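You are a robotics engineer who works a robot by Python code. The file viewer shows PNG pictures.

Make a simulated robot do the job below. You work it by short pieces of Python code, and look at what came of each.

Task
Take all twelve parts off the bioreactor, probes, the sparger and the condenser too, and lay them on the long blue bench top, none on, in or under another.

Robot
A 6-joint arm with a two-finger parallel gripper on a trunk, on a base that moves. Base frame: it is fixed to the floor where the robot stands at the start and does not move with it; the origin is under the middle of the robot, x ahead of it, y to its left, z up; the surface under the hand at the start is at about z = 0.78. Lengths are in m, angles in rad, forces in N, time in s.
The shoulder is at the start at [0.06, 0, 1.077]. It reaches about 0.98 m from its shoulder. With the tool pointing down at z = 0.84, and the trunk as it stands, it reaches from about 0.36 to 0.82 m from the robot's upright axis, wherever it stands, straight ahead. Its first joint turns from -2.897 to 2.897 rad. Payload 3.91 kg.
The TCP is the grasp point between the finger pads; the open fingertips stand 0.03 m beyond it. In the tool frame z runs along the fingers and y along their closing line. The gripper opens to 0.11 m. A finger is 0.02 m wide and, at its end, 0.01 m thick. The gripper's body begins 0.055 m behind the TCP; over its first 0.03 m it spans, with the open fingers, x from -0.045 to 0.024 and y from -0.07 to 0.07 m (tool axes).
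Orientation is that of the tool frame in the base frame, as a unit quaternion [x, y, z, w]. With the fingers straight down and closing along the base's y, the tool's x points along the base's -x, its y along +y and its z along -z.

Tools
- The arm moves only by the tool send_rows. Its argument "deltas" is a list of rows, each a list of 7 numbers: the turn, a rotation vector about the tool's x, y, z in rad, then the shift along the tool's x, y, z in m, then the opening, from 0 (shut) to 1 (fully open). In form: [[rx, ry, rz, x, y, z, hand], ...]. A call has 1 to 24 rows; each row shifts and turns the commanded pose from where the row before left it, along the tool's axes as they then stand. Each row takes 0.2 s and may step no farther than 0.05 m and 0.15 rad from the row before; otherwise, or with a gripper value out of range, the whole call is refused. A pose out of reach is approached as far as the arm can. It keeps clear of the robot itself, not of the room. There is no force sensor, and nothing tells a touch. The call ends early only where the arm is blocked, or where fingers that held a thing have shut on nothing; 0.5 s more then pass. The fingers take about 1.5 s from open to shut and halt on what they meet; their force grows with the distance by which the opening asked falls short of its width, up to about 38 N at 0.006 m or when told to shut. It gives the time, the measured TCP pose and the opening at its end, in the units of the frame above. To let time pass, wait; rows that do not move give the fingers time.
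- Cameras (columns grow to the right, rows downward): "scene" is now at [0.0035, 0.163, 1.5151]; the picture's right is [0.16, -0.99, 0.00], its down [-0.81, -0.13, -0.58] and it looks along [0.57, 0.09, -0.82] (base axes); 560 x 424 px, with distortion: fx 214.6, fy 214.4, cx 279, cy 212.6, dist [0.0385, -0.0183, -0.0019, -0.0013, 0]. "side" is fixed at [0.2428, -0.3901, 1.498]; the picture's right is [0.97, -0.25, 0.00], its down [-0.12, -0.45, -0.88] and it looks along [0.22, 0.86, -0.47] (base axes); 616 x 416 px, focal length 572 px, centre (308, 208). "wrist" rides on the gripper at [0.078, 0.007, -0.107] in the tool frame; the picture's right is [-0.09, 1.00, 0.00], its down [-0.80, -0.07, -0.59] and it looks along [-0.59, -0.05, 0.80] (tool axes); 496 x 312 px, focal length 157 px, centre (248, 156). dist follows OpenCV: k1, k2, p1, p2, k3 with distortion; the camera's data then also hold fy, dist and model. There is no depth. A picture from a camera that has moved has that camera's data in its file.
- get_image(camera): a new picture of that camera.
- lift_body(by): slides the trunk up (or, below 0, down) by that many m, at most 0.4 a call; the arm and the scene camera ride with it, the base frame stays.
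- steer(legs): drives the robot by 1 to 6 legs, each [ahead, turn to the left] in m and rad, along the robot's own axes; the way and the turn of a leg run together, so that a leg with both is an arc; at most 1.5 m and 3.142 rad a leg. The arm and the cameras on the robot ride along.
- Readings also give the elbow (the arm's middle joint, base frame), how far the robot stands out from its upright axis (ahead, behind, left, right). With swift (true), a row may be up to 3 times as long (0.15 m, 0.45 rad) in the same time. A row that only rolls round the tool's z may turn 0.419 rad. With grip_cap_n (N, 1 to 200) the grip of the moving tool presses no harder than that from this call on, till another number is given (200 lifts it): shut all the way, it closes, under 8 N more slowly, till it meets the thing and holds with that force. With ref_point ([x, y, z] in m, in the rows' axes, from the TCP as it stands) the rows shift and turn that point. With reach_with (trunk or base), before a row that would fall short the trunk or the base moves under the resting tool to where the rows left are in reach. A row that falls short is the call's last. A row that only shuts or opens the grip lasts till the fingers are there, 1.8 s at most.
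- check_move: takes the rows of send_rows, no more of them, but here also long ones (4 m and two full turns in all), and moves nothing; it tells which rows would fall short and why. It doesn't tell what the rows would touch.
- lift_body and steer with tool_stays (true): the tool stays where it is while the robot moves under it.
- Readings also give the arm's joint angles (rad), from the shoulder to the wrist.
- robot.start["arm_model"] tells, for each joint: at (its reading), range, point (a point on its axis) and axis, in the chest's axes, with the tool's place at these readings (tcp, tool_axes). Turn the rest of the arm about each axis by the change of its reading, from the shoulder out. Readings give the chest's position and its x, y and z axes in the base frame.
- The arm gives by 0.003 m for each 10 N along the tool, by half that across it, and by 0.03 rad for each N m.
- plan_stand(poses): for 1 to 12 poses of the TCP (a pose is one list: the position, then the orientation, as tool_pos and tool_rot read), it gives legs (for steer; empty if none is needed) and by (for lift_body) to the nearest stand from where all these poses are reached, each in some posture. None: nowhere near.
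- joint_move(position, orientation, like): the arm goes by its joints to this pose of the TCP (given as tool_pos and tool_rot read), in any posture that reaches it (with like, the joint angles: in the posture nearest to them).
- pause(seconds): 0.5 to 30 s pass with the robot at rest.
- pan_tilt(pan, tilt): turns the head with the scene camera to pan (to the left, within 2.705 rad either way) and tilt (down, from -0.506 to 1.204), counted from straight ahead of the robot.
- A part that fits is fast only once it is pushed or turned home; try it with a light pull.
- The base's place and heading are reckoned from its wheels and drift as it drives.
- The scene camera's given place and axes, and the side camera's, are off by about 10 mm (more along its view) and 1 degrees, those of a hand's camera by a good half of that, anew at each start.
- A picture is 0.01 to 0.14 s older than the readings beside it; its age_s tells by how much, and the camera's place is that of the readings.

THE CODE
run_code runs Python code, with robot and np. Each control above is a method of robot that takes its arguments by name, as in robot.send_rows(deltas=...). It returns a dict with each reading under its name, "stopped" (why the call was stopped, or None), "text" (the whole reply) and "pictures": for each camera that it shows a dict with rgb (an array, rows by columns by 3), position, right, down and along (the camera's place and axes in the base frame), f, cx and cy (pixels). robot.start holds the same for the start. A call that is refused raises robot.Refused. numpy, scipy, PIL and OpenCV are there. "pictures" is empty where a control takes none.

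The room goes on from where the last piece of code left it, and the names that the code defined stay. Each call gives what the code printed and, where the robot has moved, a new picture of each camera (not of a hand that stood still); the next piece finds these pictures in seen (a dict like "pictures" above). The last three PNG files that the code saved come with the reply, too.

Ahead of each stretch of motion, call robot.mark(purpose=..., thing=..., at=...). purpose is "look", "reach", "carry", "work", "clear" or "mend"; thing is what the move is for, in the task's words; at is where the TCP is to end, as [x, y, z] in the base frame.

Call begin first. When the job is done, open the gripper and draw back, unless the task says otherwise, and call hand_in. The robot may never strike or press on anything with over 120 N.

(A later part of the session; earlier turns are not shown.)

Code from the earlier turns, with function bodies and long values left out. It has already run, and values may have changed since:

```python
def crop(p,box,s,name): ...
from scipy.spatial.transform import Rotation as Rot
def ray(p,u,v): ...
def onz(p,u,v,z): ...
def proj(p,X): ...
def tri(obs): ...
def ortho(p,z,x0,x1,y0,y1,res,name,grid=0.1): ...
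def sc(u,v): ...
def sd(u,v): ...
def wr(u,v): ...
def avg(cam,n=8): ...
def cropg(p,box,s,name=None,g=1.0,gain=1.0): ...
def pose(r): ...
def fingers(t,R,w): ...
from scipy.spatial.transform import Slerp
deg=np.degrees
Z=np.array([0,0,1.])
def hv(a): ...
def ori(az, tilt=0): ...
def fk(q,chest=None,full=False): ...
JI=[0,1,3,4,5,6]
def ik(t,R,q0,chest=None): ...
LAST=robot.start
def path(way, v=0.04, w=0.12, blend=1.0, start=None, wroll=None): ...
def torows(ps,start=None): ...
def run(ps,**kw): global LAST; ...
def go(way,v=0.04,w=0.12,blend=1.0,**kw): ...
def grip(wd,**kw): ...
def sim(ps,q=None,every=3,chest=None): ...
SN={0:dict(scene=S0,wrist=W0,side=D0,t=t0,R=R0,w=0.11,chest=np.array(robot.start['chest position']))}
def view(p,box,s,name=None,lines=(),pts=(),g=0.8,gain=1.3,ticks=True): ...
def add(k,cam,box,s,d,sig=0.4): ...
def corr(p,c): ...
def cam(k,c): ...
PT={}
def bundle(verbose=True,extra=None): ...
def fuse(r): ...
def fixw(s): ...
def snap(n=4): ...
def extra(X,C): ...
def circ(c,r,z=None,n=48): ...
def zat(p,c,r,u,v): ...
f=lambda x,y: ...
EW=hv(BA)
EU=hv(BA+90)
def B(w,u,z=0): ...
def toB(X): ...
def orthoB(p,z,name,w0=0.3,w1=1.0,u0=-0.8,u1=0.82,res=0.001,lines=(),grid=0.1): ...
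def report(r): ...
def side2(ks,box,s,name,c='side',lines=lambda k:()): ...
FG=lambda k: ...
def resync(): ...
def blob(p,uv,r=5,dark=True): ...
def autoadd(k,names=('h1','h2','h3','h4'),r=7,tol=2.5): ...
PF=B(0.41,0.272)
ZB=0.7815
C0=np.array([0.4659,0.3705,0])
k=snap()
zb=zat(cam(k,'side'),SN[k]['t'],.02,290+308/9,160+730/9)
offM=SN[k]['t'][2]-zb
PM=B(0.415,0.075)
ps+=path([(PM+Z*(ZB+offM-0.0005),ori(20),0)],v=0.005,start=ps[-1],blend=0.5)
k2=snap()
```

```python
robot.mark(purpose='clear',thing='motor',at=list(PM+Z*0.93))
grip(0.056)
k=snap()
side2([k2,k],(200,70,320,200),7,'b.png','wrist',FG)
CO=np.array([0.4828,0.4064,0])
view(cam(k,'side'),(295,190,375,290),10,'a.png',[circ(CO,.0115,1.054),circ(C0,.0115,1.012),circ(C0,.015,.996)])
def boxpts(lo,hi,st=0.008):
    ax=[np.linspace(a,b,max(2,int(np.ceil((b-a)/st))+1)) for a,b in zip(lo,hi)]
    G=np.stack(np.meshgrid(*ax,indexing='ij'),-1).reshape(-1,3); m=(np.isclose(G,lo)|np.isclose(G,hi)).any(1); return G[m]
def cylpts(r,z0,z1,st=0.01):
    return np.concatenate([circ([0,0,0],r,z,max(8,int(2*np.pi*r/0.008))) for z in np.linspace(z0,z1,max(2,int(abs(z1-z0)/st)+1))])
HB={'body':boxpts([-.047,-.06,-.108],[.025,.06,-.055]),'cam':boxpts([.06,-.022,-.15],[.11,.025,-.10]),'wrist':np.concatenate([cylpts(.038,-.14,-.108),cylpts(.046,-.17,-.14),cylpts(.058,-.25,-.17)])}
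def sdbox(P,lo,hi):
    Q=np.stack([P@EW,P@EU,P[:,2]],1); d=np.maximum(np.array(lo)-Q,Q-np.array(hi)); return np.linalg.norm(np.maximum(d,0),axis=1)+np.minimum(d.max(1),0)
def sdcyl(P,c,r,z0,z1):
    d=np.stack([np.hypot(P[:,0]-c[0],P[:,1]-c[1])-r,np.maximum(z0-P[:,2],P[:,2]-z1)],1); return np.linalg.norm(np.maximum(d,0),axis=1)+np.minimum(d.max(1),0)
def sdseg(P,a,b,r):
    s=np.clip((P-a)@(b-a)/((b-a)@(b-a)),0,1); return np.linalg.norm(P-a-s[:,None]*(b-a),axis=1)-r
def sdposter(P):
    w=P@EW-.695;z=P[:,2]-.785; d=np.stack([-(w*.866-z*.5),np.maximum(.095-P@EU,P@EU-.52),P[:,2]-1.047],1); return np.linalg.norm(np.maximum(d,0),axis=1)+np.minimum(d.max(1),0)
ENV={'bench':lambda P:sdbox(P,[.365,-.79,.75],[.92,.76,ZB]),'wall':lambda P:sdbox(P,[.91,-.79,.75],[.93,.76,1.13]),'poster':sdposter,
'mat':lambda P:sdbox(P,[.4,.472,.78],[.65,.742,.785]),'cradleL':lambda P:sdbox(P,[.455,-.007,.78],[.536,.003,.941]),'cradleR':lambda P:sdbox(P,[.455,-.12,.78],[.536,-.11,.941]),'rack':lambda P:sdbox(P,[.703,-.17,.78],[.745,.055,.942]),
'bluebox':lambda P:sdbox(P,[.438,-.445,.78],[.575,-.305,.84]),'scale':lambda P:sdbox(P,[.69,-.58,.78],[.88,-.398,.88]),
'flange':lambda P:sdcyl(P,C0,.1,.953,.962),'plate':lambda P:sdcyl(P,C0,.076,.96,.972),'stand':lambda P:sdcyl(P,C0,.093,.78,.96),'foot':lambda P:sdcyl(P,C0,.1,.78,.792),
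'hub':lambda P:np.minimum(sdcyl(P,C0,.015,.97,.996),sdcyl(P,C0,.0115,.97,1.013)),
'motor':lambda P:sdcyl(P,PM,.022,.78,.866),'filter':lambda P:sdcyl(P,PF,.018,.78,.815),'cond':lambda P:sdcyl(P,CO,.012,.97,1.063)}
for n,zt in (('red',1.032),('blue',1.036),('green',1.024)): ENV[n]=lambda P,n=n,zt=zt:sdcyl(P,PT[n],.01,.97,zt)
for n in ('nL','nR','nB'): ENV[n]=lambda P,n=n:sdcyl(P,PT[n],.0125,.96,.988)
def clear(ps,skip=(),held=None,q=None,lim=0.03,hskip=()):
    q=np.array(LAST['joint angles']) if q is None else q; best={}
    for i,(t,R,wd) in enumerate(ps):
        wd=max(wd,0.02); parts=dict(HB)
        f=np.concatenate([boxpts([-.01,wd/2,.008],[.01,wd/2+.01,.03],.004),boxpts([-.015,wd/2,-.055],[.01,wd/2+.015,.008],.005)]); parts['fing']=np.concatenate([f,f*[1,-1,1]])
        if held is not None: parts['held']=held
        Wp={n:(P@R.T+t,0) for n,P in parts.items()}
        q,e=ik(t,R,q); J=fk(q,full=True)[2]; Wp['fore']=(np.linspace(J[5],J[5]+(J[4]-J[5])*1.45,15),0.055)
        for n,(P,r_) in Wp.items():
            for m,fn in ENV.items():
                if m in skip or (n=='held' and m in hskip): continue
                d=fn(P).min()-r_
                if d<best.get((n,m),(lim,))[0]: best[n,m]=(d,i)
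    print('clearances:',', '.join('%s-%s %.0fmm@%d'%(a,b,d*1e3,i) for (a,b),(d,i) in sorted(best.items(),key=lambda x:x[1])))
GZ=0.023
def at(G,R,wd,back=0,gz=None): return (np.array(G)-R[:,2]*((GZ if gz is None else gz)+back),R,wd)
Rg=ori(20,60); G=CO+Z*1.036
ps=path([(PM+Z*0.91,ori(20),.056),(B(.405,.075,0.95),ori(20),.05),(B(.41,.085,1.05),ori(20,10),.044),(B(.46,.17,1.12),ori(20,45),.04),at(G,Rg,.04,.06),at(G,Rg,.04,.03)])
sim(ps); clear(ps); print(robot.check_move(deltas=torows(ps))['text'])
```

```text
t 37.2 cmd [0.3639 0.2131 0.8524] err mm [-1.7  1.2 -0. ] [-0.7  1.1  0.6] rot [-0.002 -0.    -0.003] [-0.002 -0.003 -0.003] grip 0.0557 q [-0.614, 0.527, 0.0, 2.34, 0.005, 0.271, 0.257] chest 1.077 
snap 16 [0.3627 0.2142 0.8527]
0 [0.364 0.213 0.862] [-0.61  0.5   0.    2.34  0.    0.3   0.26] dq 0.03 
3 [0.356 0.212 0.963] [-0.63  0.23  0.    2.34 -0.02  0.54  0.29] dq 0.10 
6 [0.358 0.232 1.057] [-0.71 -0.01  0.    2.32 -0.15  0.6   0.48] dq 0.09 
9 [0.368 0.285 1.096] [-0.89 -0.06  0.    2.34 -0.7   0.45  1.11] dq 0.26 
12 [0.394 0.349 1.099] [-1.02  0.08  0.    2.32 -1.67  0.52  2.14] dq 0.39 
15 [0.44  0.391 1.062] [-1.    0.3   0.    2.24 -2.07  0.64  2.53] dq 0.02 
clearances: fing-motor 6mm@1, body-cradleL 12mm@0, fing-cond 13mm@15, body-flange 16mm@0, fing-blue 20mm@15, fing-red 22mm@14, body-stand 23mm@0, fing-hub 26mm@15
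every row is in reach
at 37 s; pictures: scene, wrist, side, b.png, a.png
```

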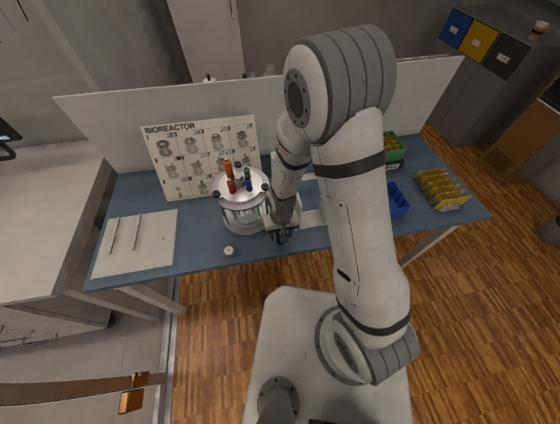

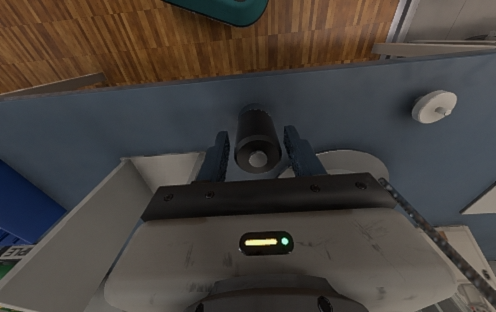

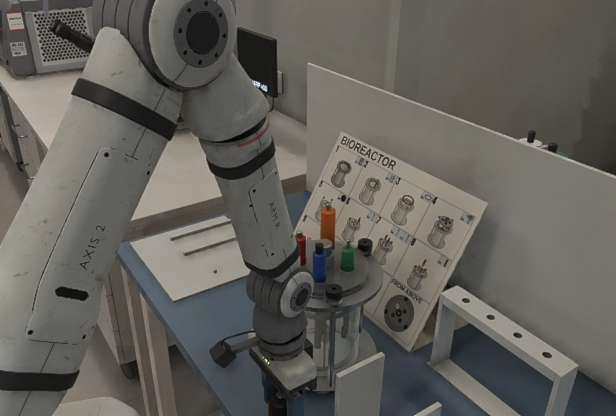

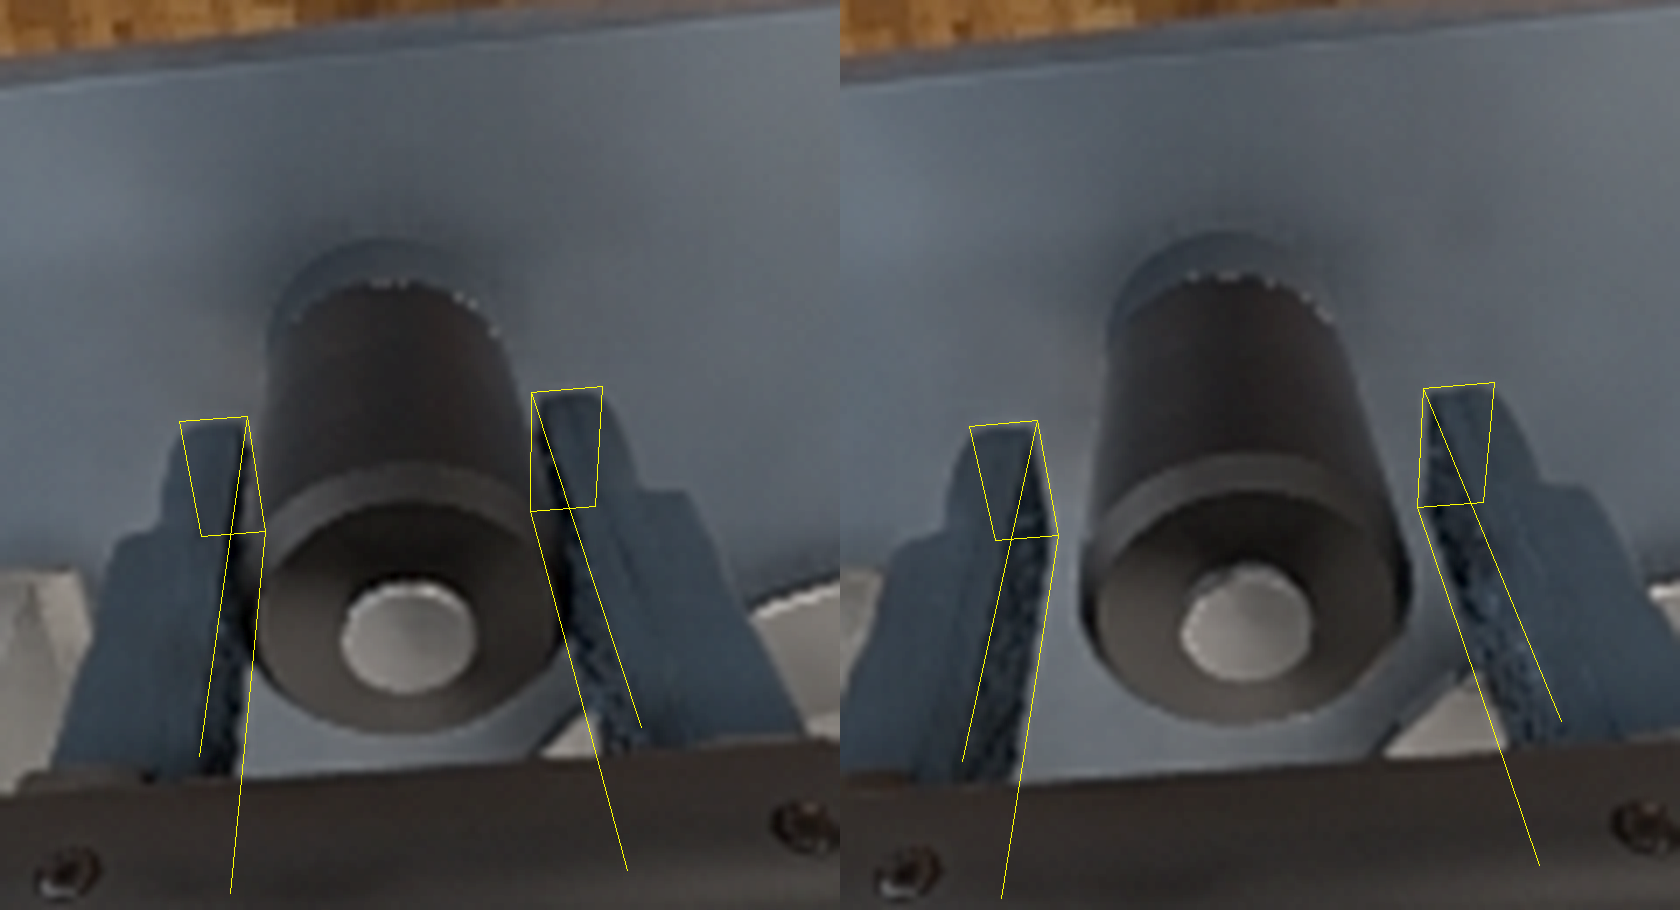

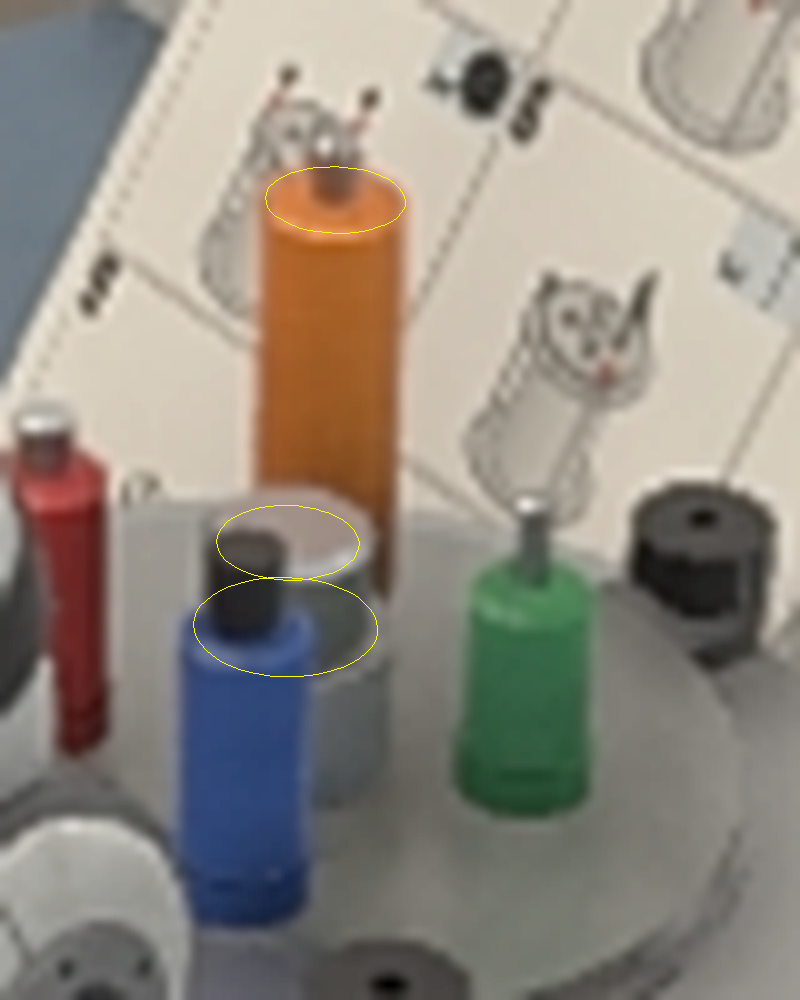

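```python
ZB=0.7805
ENV['hub']=lambda P:np.minimum(sdcyl(P,C0,.017,.97,.996),sdcyl(P,C0,.014,.97,1.014))
def ikc(t,R,ch):
    q=np.array([-np.arctan2(t[1],t[0]-.06),.4,0,1.6,0,1.1,0]); R1=ori(deg(-q[0])); sl=Slerp([0,1],Rot.from_matrix([R1,R]))
    for s in np.linspace(0,1,8): q,e=ik(t,sl(s).as_matrix(),q,ch)
    return np.round(q[JI],2),round(e,3)
xy=lambda n:PT[n]*[1,1,0]
for cz in (1.077,0.90,0.80):
  ch=np.array([0,0,cz]); print('chest',cz)
  for n,G,az,th,up in (('cond',CO+Z*1.036,20,55,.04),('cond',CO+Z*1.036,45,55,.04),('red',xy('red')+Z*1.0,10,60,.17),('blue',xy('blue')+Z*1.0,20,60,.17),('blue',xy('blue')+Z*1.0,90,60,.17),('green',xy('green')+Z*.997,100,60,.17),('plate',C0+Z*.99,77,55,.17)):
    print('  ',n,az,*[ikc(*at(G+Z*d,ori(az,th),0)[:2],ch) for d in (0,up/2,up)])
  for n,G,R in (('cond',B(.475,.435,.793),ori(20,-35)),('probe',B(.6,-.315,.791),ori(2,-30)),('plate',B(.61,.41,.86),ori(45,-13)),('ring',B(.665,-.285,.79),ori(20)),('baffle',B(.62,0,.9),ori(20)),('baffle up',C0+Z*1.13,ori(20)),('nut',B(.405,.17,.79),ori(20))):
    print('   lay',n,ikc(*at(G,R,0)[:2],ch))
```

```text
chest 1.077
   cond 20 (array([-0.95,  0.35,  2.16, -1.98,  0.53,  2.41]), 0.0) (array([-0.95,  0.31,  2.14, -1.89,  0.51,  2.31]), 0.0) (array([-0.95,  0.27,  2.12, -1.8 ,  0.49,  2.2 ]), 0.0)
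   cond 45 (array([-0.76,  0.3 ,  2.22, -0.07, -0.35,  0.05]), 0.0) (array([-0.76,  0.26,  2.21, -0.08, -0.29,  0.06]), 0.0) (array([-0.76,  0.23,  2.19, -0.1 , -0.24,  0.08]), 0.0)
   red 10 (array([-1.11,  0.41,  2.27, -1.9 ,  0.83,  2.63]), 0.0) (array([-1.11,  0.23,  2.22, -1.67,  0.78,  2.31]), 0.0) (array([-1.11,  0.09,  2.11, -1.43,  0.78,  1.97]), 0.0)
   blue 20 (array([-0.92,  0.33,  2.44, -2.38,  0.75,  2.84]), 0.0) (array([-0.92,  0.11,  2.38, -2.11,  0.57,  2.5 ]), 0.0) (array([-0.92, -0.05,  2.27, -1.67,  0.49,  1.99]), 0.0)
   blue 90 (array([-0.34,  0.44,  2.21,  1.59,  0.96, -2.57]), 0.0) (array([-0.34,  0.27,  2.16,  1.44,  0.97, -2.29]), 0.0) (array([-0.34,  0.13,  2.06,  1.29,  1.02, -2.02]), 0.0)
   green 100 (array([-0.32,  0.59,  1.92,  1.35,  1.07, -2.42]), 0.0) (array([-0.32,  0.45,  1.88,  1.26,  1.12, -2.21]), 0.0) (array([-0.32,  0.34,  1.79,  1.17,  1.19, -2.  ]), 0.0)
   plate 77 (array([-0.48,  0.42,  2.22,  1.86,  0.71, -2.54]), 0.0) (array([-0.48,  0.25,  2.16,  1.59,  0.67, -2.19]), 0.0) (array([-0.48,  0.12,  2.06,  1.3 ,  0.7 , -1.82]), 0.0)
   lay cond (array([-1.04,  1.25,  0.94,  0.38,  1.45,  0.55]), 0.0)
   lay probe (array([ 0.12,  1.3 ,  0.82, -0.08,  1.54, -0.13]), 0.0)
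   lay plate (array([-1.  ,  1.24,  0.68,  0.05,  1.45,  0.2 ]), 0.0)
   lay ring (array([ 0.06,  1.05,  1.26,  0.  ,  0.82, -0.41]), 0.0)
   lay baffle (array([-0.39,  0.67,  1.7 ,  0.  ,  0.77,  0.04]), 0.0)
   lay baffle up (array([-0.74,  0.39,  1.49,  0.  ,  1.26,  0.39]), 0.0)
   lay nut (array([-0.85,  0.66,  2.25,  0.  ,  0.23,  0.5 ]), 0.0)
chest 0.9
   cond 20 (array([-0.95,  0.09,  1.94, -1.13,  0.53,  1.44]), 0.0) (array([-0.95,  0.07,  1.9 , -1.05,  0.56,  1.35]), 0.0) (array([-0.95,  0.06,  1.86, -0.98,  0.59,  1.26]), 0.0)
   cond 45 (array([-0.76,  0.04,  2.  ,  0.16,  0.15, -0.18]), 0.0) (array([-0.76,  0.02,  1.96,  0.12,  0.2 , -0.13]), 0.0) (array([-0.76,  0.  ,  1.92,  0.09,  0.26, -0.11]), 0.0)
   red 10 (array([-1.11,  0.08,  2.1 , -1.41,  0.78,  1.94]), 0.0) (array([-1.11, -0.  ,  1.95, -1.19,  0.85,  1.63]), 0.0) (array([-1.11, -0.04,  1.76, -1.03,  0.95,  1.37]), 0.0)
   blue 20 (array([-0.92, -0.06,  2.26, -1.63,  0.49,  1.94]), 0.0) (array([-0.92, -0.15,  2.1 , -1.18,  0.53,  1.43]), 0.0) (array([-0.92, -0.18,  1.9 , -0.88,  0.65,  1.07]), 0.0)
   blue 90 (array([-0.34,  0.12,  2.05,  1.27,  1.02, -2.  ]), 0.0) (array([-0.34,  0.04,  1.9 ,  1.15,  1.1 , -1.75]), 0.0) (array([-0.34,  0.01,  1.71,  1.06,  1.21, -1.53]), 0.0)
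   green 100 (array([-0.32,  0.33,  1.78,  1.17,  1.2 , -1.99]), 0.0) (array([-0.32,  0.26,  1.63,  1.1 ,  1.29, -1.78]), 0.0) (array([-0.32,  0.24,  1.43,  1.06,  1.39, -1.58]), 0.0)
   plate 77 (array([-0.48,  0.11,  2.05,  1.28,  0.71, -1.79]), 0.0) (array([-0.48,  0.03,  1.9 ,  1.06,  0.8 , -1.48]), 0.0) (array([-0.48,  0.  ,  1.7 ,  0.89,  0.93, -1.23]), 0.0)
   lay cond (array([-1.04,  1.  ,  0.96,  0.38,  1.67,  0.64]), 0.0)
   lay probe (array([ 0.12,  1.06,  0.82, -0.08,  1.78, -0.15]), 0.0)
   lay plate (array([-1.  ,  1.2 ,  0.27,  0.05,  1.89,  0.22]), 0.0)
   lay ring (array([ 0.06,  0.81,  1.22,  0.  ,  1.11, -0.41]), 0.0)
   lay baffle (array([-0.39,  0.46,  1.53,  0.  ,  1.16,  0.04]), 0.0)
   lay baffle up (array([-0.74,  0.41,  0.98,  0.  ,  1.76,  0.39]), 0.0)
   lay nut (array([-0.85,  0.24,  2.21,  0.  ,  0.69,  0.5 ]), 0.0)
chest 0.8
   cond 20 (array([-0.95,  0.04,  1.72, -0.81,  0.69,  1.05]), 0.0) (array([-0.95,  0.03,  1.67, -0.77,  0.73,  1.  ]), 0.0) (array([-0.95,  0.03,  1.62, -0.73,  0.76,  0.94]), 0.0)
   cond 45 (array([-0.76, -0.02,  1.79,  0.06,  0.42, -0.07]), 0.0) (array([-0.76, -0.02,  1.74,  0.05,  0.47, -0.06]), 0.0) (array([-0.76, -0.02,  1.68,  0.05,  0.53, -0.06]), 0.0)
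   red 10 (array([-1.11, -0.01,  1.92, -1.16,  0.86,  1.58]), 0.0) (array([-1.11, -0.04,  1.72, -1.01,  0.97,  1.32]), 0.0) (array([-1.11, -0.02,  1.46, -0.89,  1.11,  1.1 ]), 0.0)
   blue 20 (array([-0.92, -0.16,  2.07, -1.11,  0.55,  1.36]), 0.0) (array([-0.92, -0.18,  1.86, -0.84,  0.68,  1.02]), 0.0) (array([-0.92, -0.16,  1.61, -0.67,  0.85,  0.8 ]), 0.0)
   blue 90 (array([-0.34,  0.03,  1.87,  1.14,  1.12, -1.71]), 0.0) (array([-0.34,  0.01,  1.67,  1.05,  1.23, -1.49]), 0.0) (array([-0.34,  0.03,  1.41,  0.99,  1.35, -1.28]), 0.0)
   green 100 (array([-0.32,  0.25,  1.6 ,  1.09,  1.31, -1.75]), 0.0) (array([-0.32,  0.24,  1.39,  1.05,  1.41, -1.55]), 0.0) (array([-0.32,  0.28,  1.1 ,  1.03,  1.54, -1.33]), 0.0)
   plate 77 (array([-0.48,  0.02,  1.86,  1.02,  0.82, -1.43]), 0.0) (array([-0.48,  0.  ,  1.66,  0.87,  0.95, -1.2 ]), 0.0) (array([-0.48,  0.03,  1.39,  0.77,  1.11, -1.  ]), 0.0)
   lay cond (array([-1.04,  0.93,  0.82,  0.39,  1.86,  0.72]), 0.0)
   lay probe (array([ 0.12,  1.01,  0.64, -0.08,  2.01, -0.17]), 0.0)
   lay plate (array([-1.  ,  1.11,  0.21,  0.05,  2.01,  0.23]), 0.025)
   lay ring (array([ 0.06,  0.73,  1.09,  0.  ,  1.32, -0.41]), 0.0)
   lay baffle (array([-0.39,  0.41,  1.33,  0.  ,  1.4 ,  0.04]), 0.0)
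   lay baffle up (array([-0.74,  0.49,  0.6 ,  0.  ,  2.01,  0.39]), 0.023)
   lay nut (array([-0.85,  0.08,  2.09,  0.  ,  0.97,  0.5 ]), 0.0)
at 37 s; pictures: none, as the robot has not moved
```

```python
Rg=ori(20,55); G=CO+Z*1.031
ps=path([(PM+Z*0.915,ori(20),.056),(B(.405,.075,0.96),ori(20),.054),(B(.41,.09,1.05),ori(20,8),.046),(B(.46,.18,1.11),ori(20,38),.04),at(G,Rg,.04,.055),at(G,Rg,.04,.035)],w=0.1)
ps+=path([at(G,Rg,.04)],v=0.015,start=ps[-1],blend=0.5)
sim(ps); clear(ps); print(robot.check_move(deltas=torows(ps))['text'])
robot.mark(purpose='reach',thing='condenser',at=list(ps[-1][0]))
run(ps)
k=snap()
view(cam(k,'wrist'),(170,30,340,200),7,'a.png',FG(k)+[circ(CO,.012,z) for z in (.98,1.054)])
view(cam(k,'side'),(230,140,390,300),7,'b.png',FG(k))
```

```text
0 [0.364 0.213 0.862] [-0.61  0.5   0.    2.34  0.    0.3   0.26] dq 0.03 
3 [0.356 0.213 0.969] [-0.63  0.22  0.    2.33 -0.01  0.57  0.29] dq 0.10 
6 [0.357 0.242 1.06 ] [-0.73  0.    0.    2.29 -0.14  0.64  0.49] dq 0.10 
9 [0.366 0.299 1.094] [-0.9  -0.02  0.    2.28 -0.58  0.5   1.01] dq 0.21 
12 [0.397 0.356 1.093] [-1.    0.1   0.    2.26 -1.42  0.46  1.88] dq 0.35 
15 [0.438 0.39  1.064] [-0.99  0.27  0.    2.21 -1.91  0.54  2.36] dq 0.04 
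18 [0.461 0.398 1.048] [-0.95  0.34  0.    2.17 -1.99  0.53  2.42] dq 0.03 
19 [0.465 0.4   1.044] [-0.95  0.36  0.    2.16 -2.    0.53  2.43] dq 0.01 
clearances: fing-motor 6mm@0, fing-cond 8mm@19, body-cradleL 12mm@0, fing-hub 12mm@18, body-flange 16mm@0, fing-green 16mm@19, fing-blue 20mm@16, fing-red 21mm@14, body-stand 23mm@0, body-blue 23mm@19, body-red 26mm@19
every row is in reach
t 41.6 cmd [0.4651 0.4    1.0442] err mm [1.4 0.1 1.2] [ 0.4 -0.3  0.6] rot [-0.005  0.001 -0.002] [-0.004  0.001 -0.   ] grip 0.04 q [-0.942, 0.353, 0.0, 2.159, -2.009, 0.525, 2.435] chest 1.0769 
snap 17 [0.466  0.3999 1.0451]
at 42 s; pictures: scene, wrist, side, a.png, b.png
```

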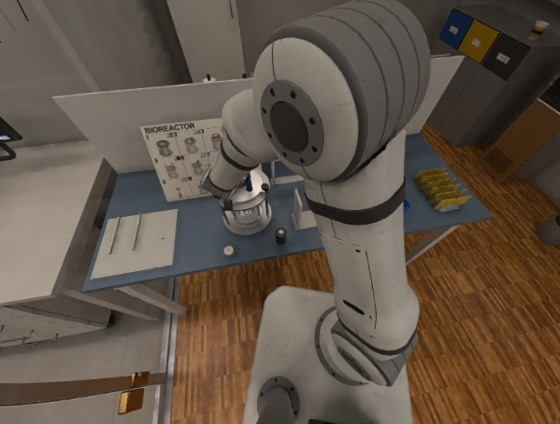

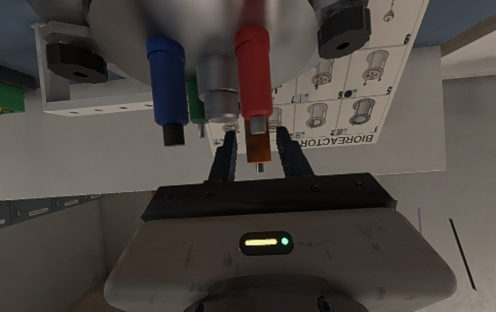

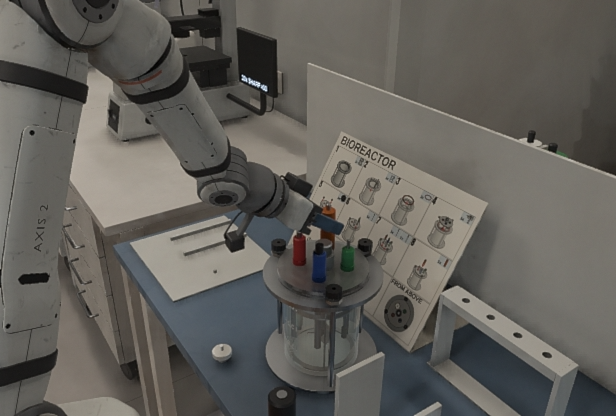

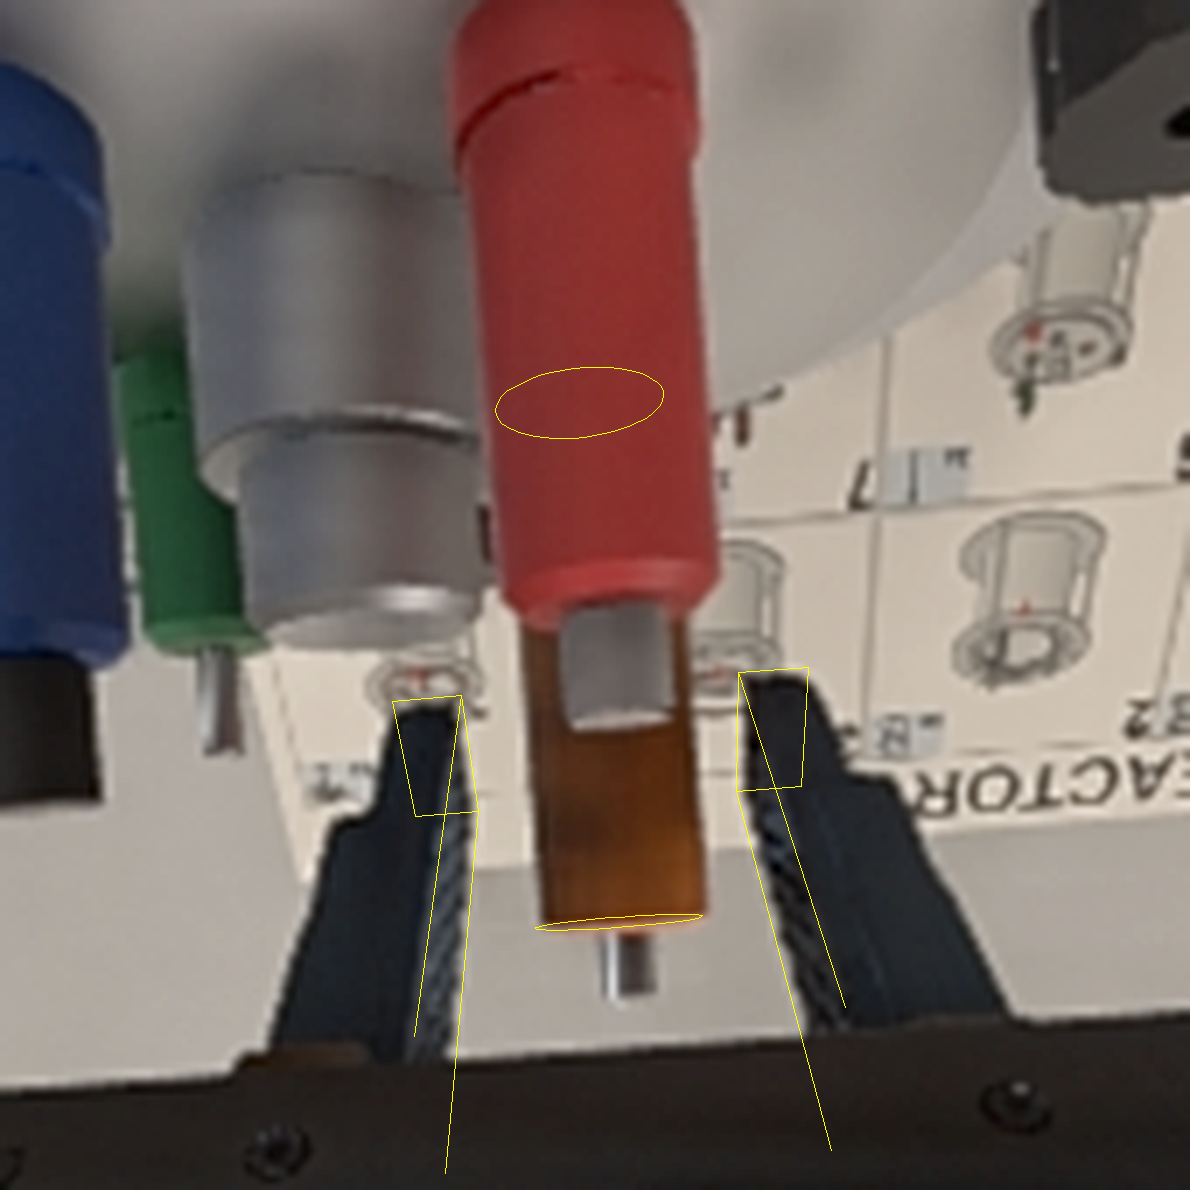

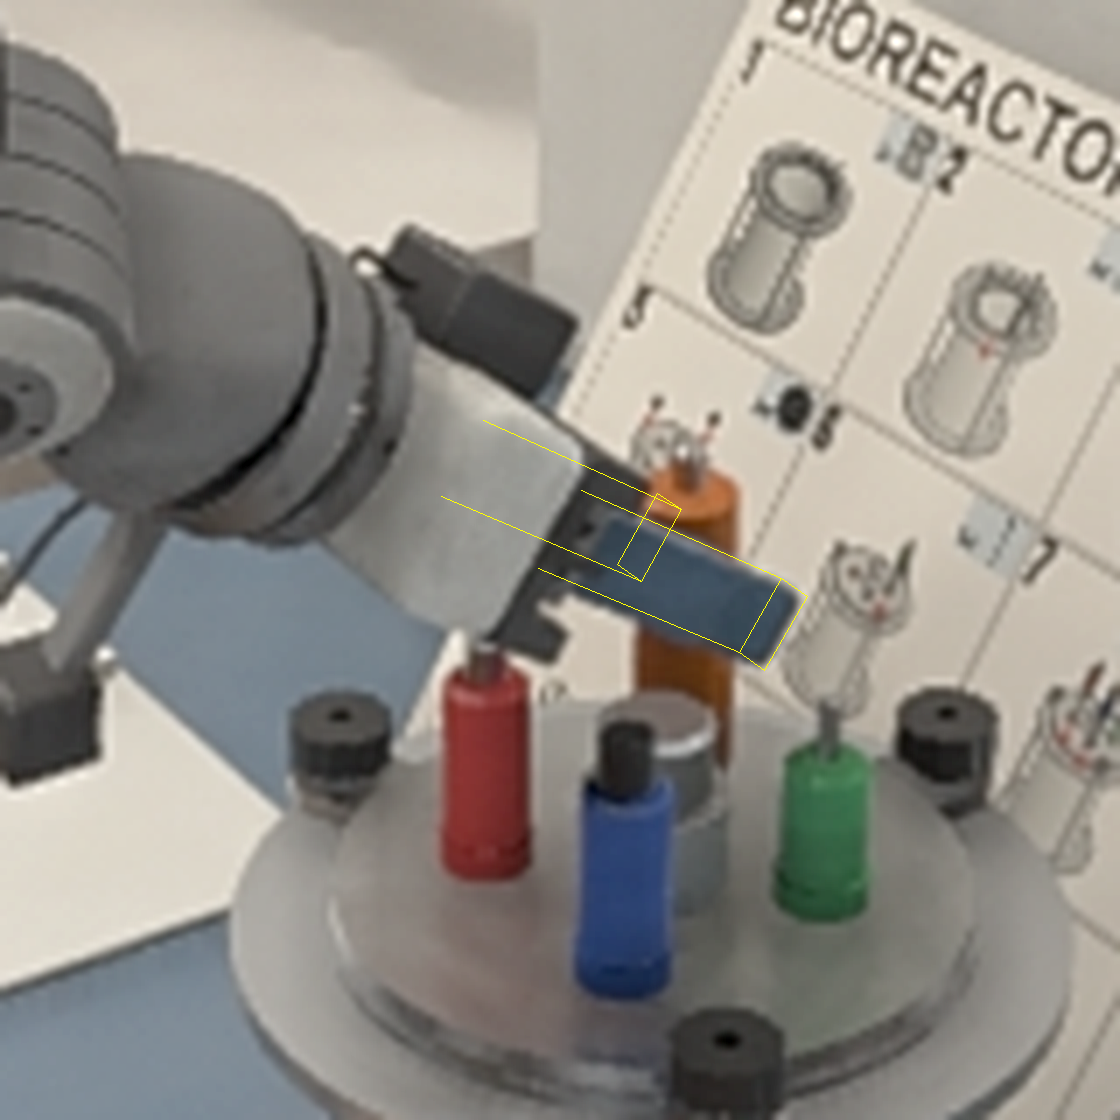

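```python
grip(0)
k=snap()
robot.mark(purpose='work',thing='condenser',at=list(at(G+Z*.045,Rg,0)[0]))
go([at(G+Z*.010,Rg,0)],v=0.003)
k2=snap()
side2([k,k2],(285,170,375,290),9,'a.png')
side2([k,k2],(200,70,320,200),7,'b.png','wrist')
```

```text
t 42.4 cmd [0.4651 0.4    1.0442] err mm [-0.5  1.6 -0.4] [-0.4  0.7  0.7] rot [-0.005  0.001 -0.002] [-0.007  0.    -0.003] grip 0.0239 q [-0.944, 0.353, 0.0, 2.159, -2.011, 0.525, 2.435] chest 1.0769 
snap 18 [0.4647 0.4011 1.0443]
t 44.0 cmd [0.4651 0.4    1.0542] err mm [-1.2  1.3 -1.7] [-1.1  0.9  0.3] rot [-0.002 -0.003 -0.001] [-0.003 -0.004 -0.002] grip 0.0239 q [-0.948, 0.335, 0.0, 2.154, -1.97, 0.524, 2.393] chest 1.0769 
snap 19 [0.4639 0.4011 1.0535]
at 44 s; pictures: scene, wrist, side, a.png, b.png
```

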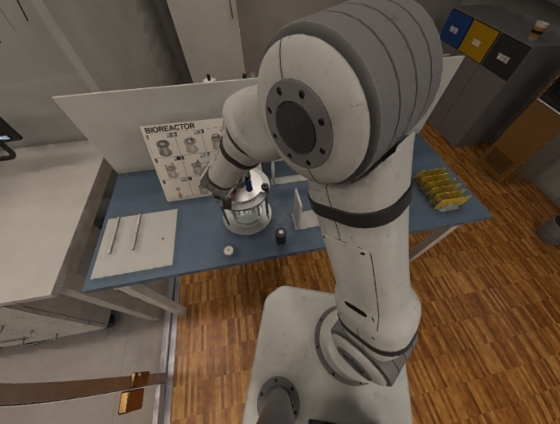

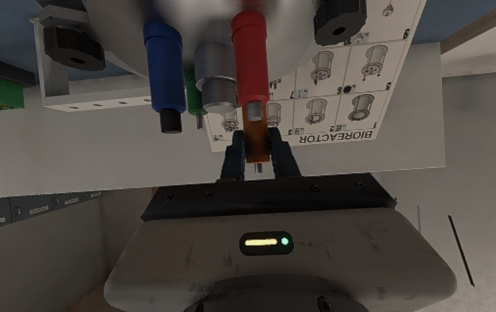

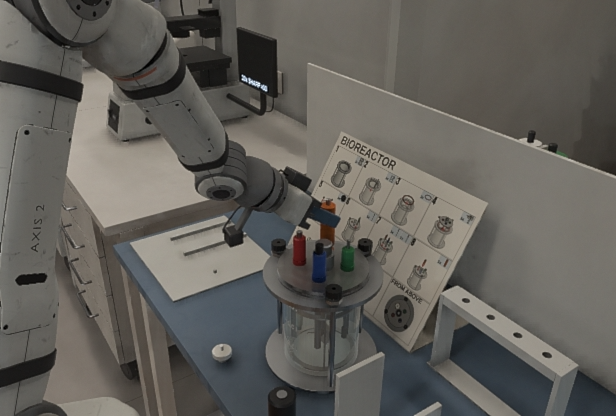

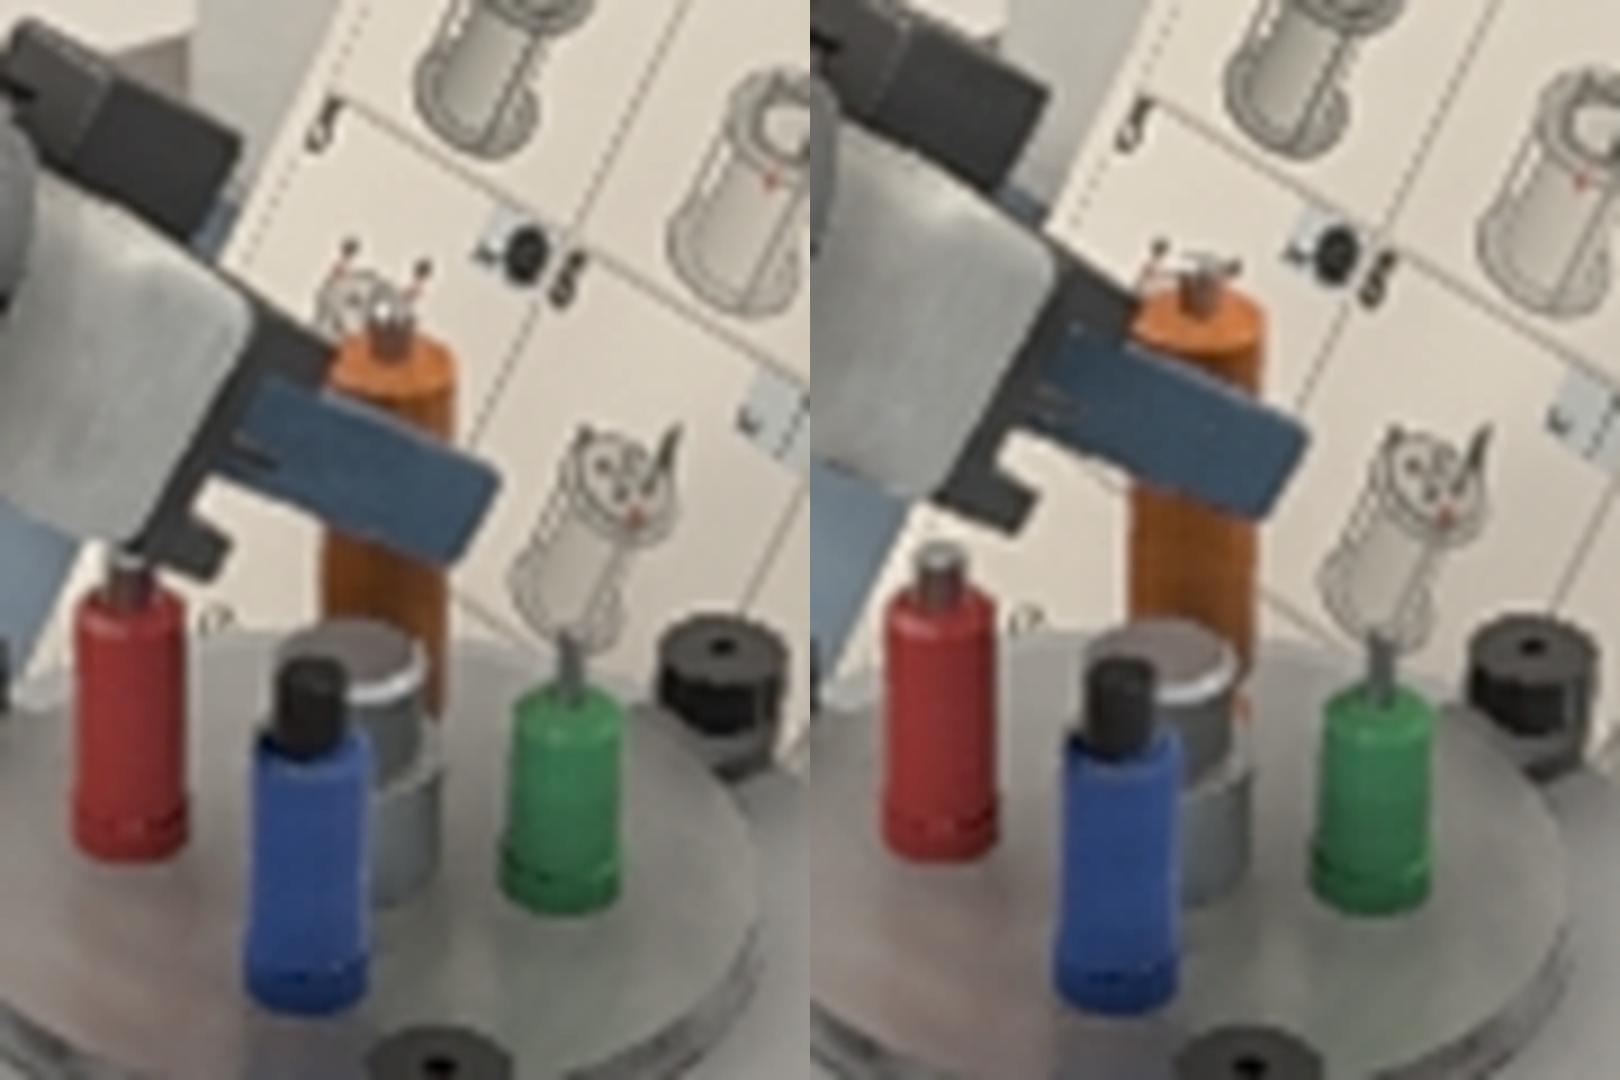

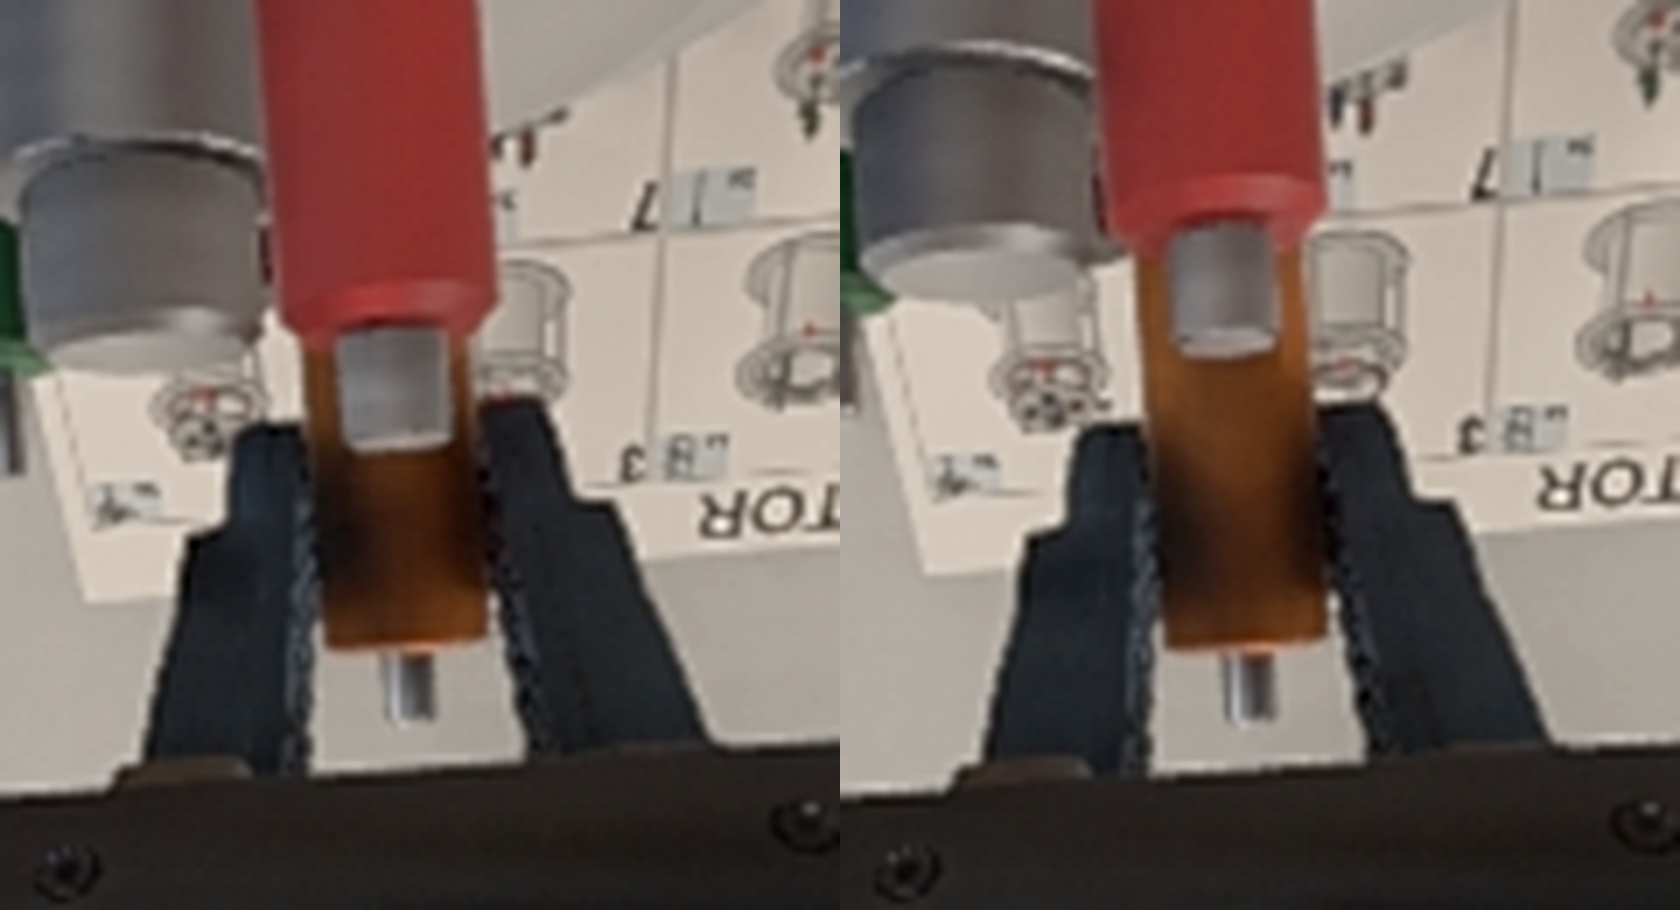

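```python
go([at(G+Z*.055,Rg,0)],v=0.004)
k=snap()
side2([k2,k],(285,150,375,290),8,'a.png')
side2([k2,k],(200,20,320,200),6,'b.png','wrist')
```

```text
t 47.0 cmd [0.4651 0.4    1.0992] err mm [-0.1 -0.7  0. ] [-0.4 -0.2 -0.8] rot [-0.002 -0.001 -0.001] [-0.004  0.    -0.   ] grip 0.0239 q [-0.944, 0.253, 0.0, 2.117, -1.761, 0.483, 2.154] chest 1.0769 
snap 20 [0.4649 0.3995 1.0988]
at 47 s; pictures: scene, wrist, side, a.png, b.png
```

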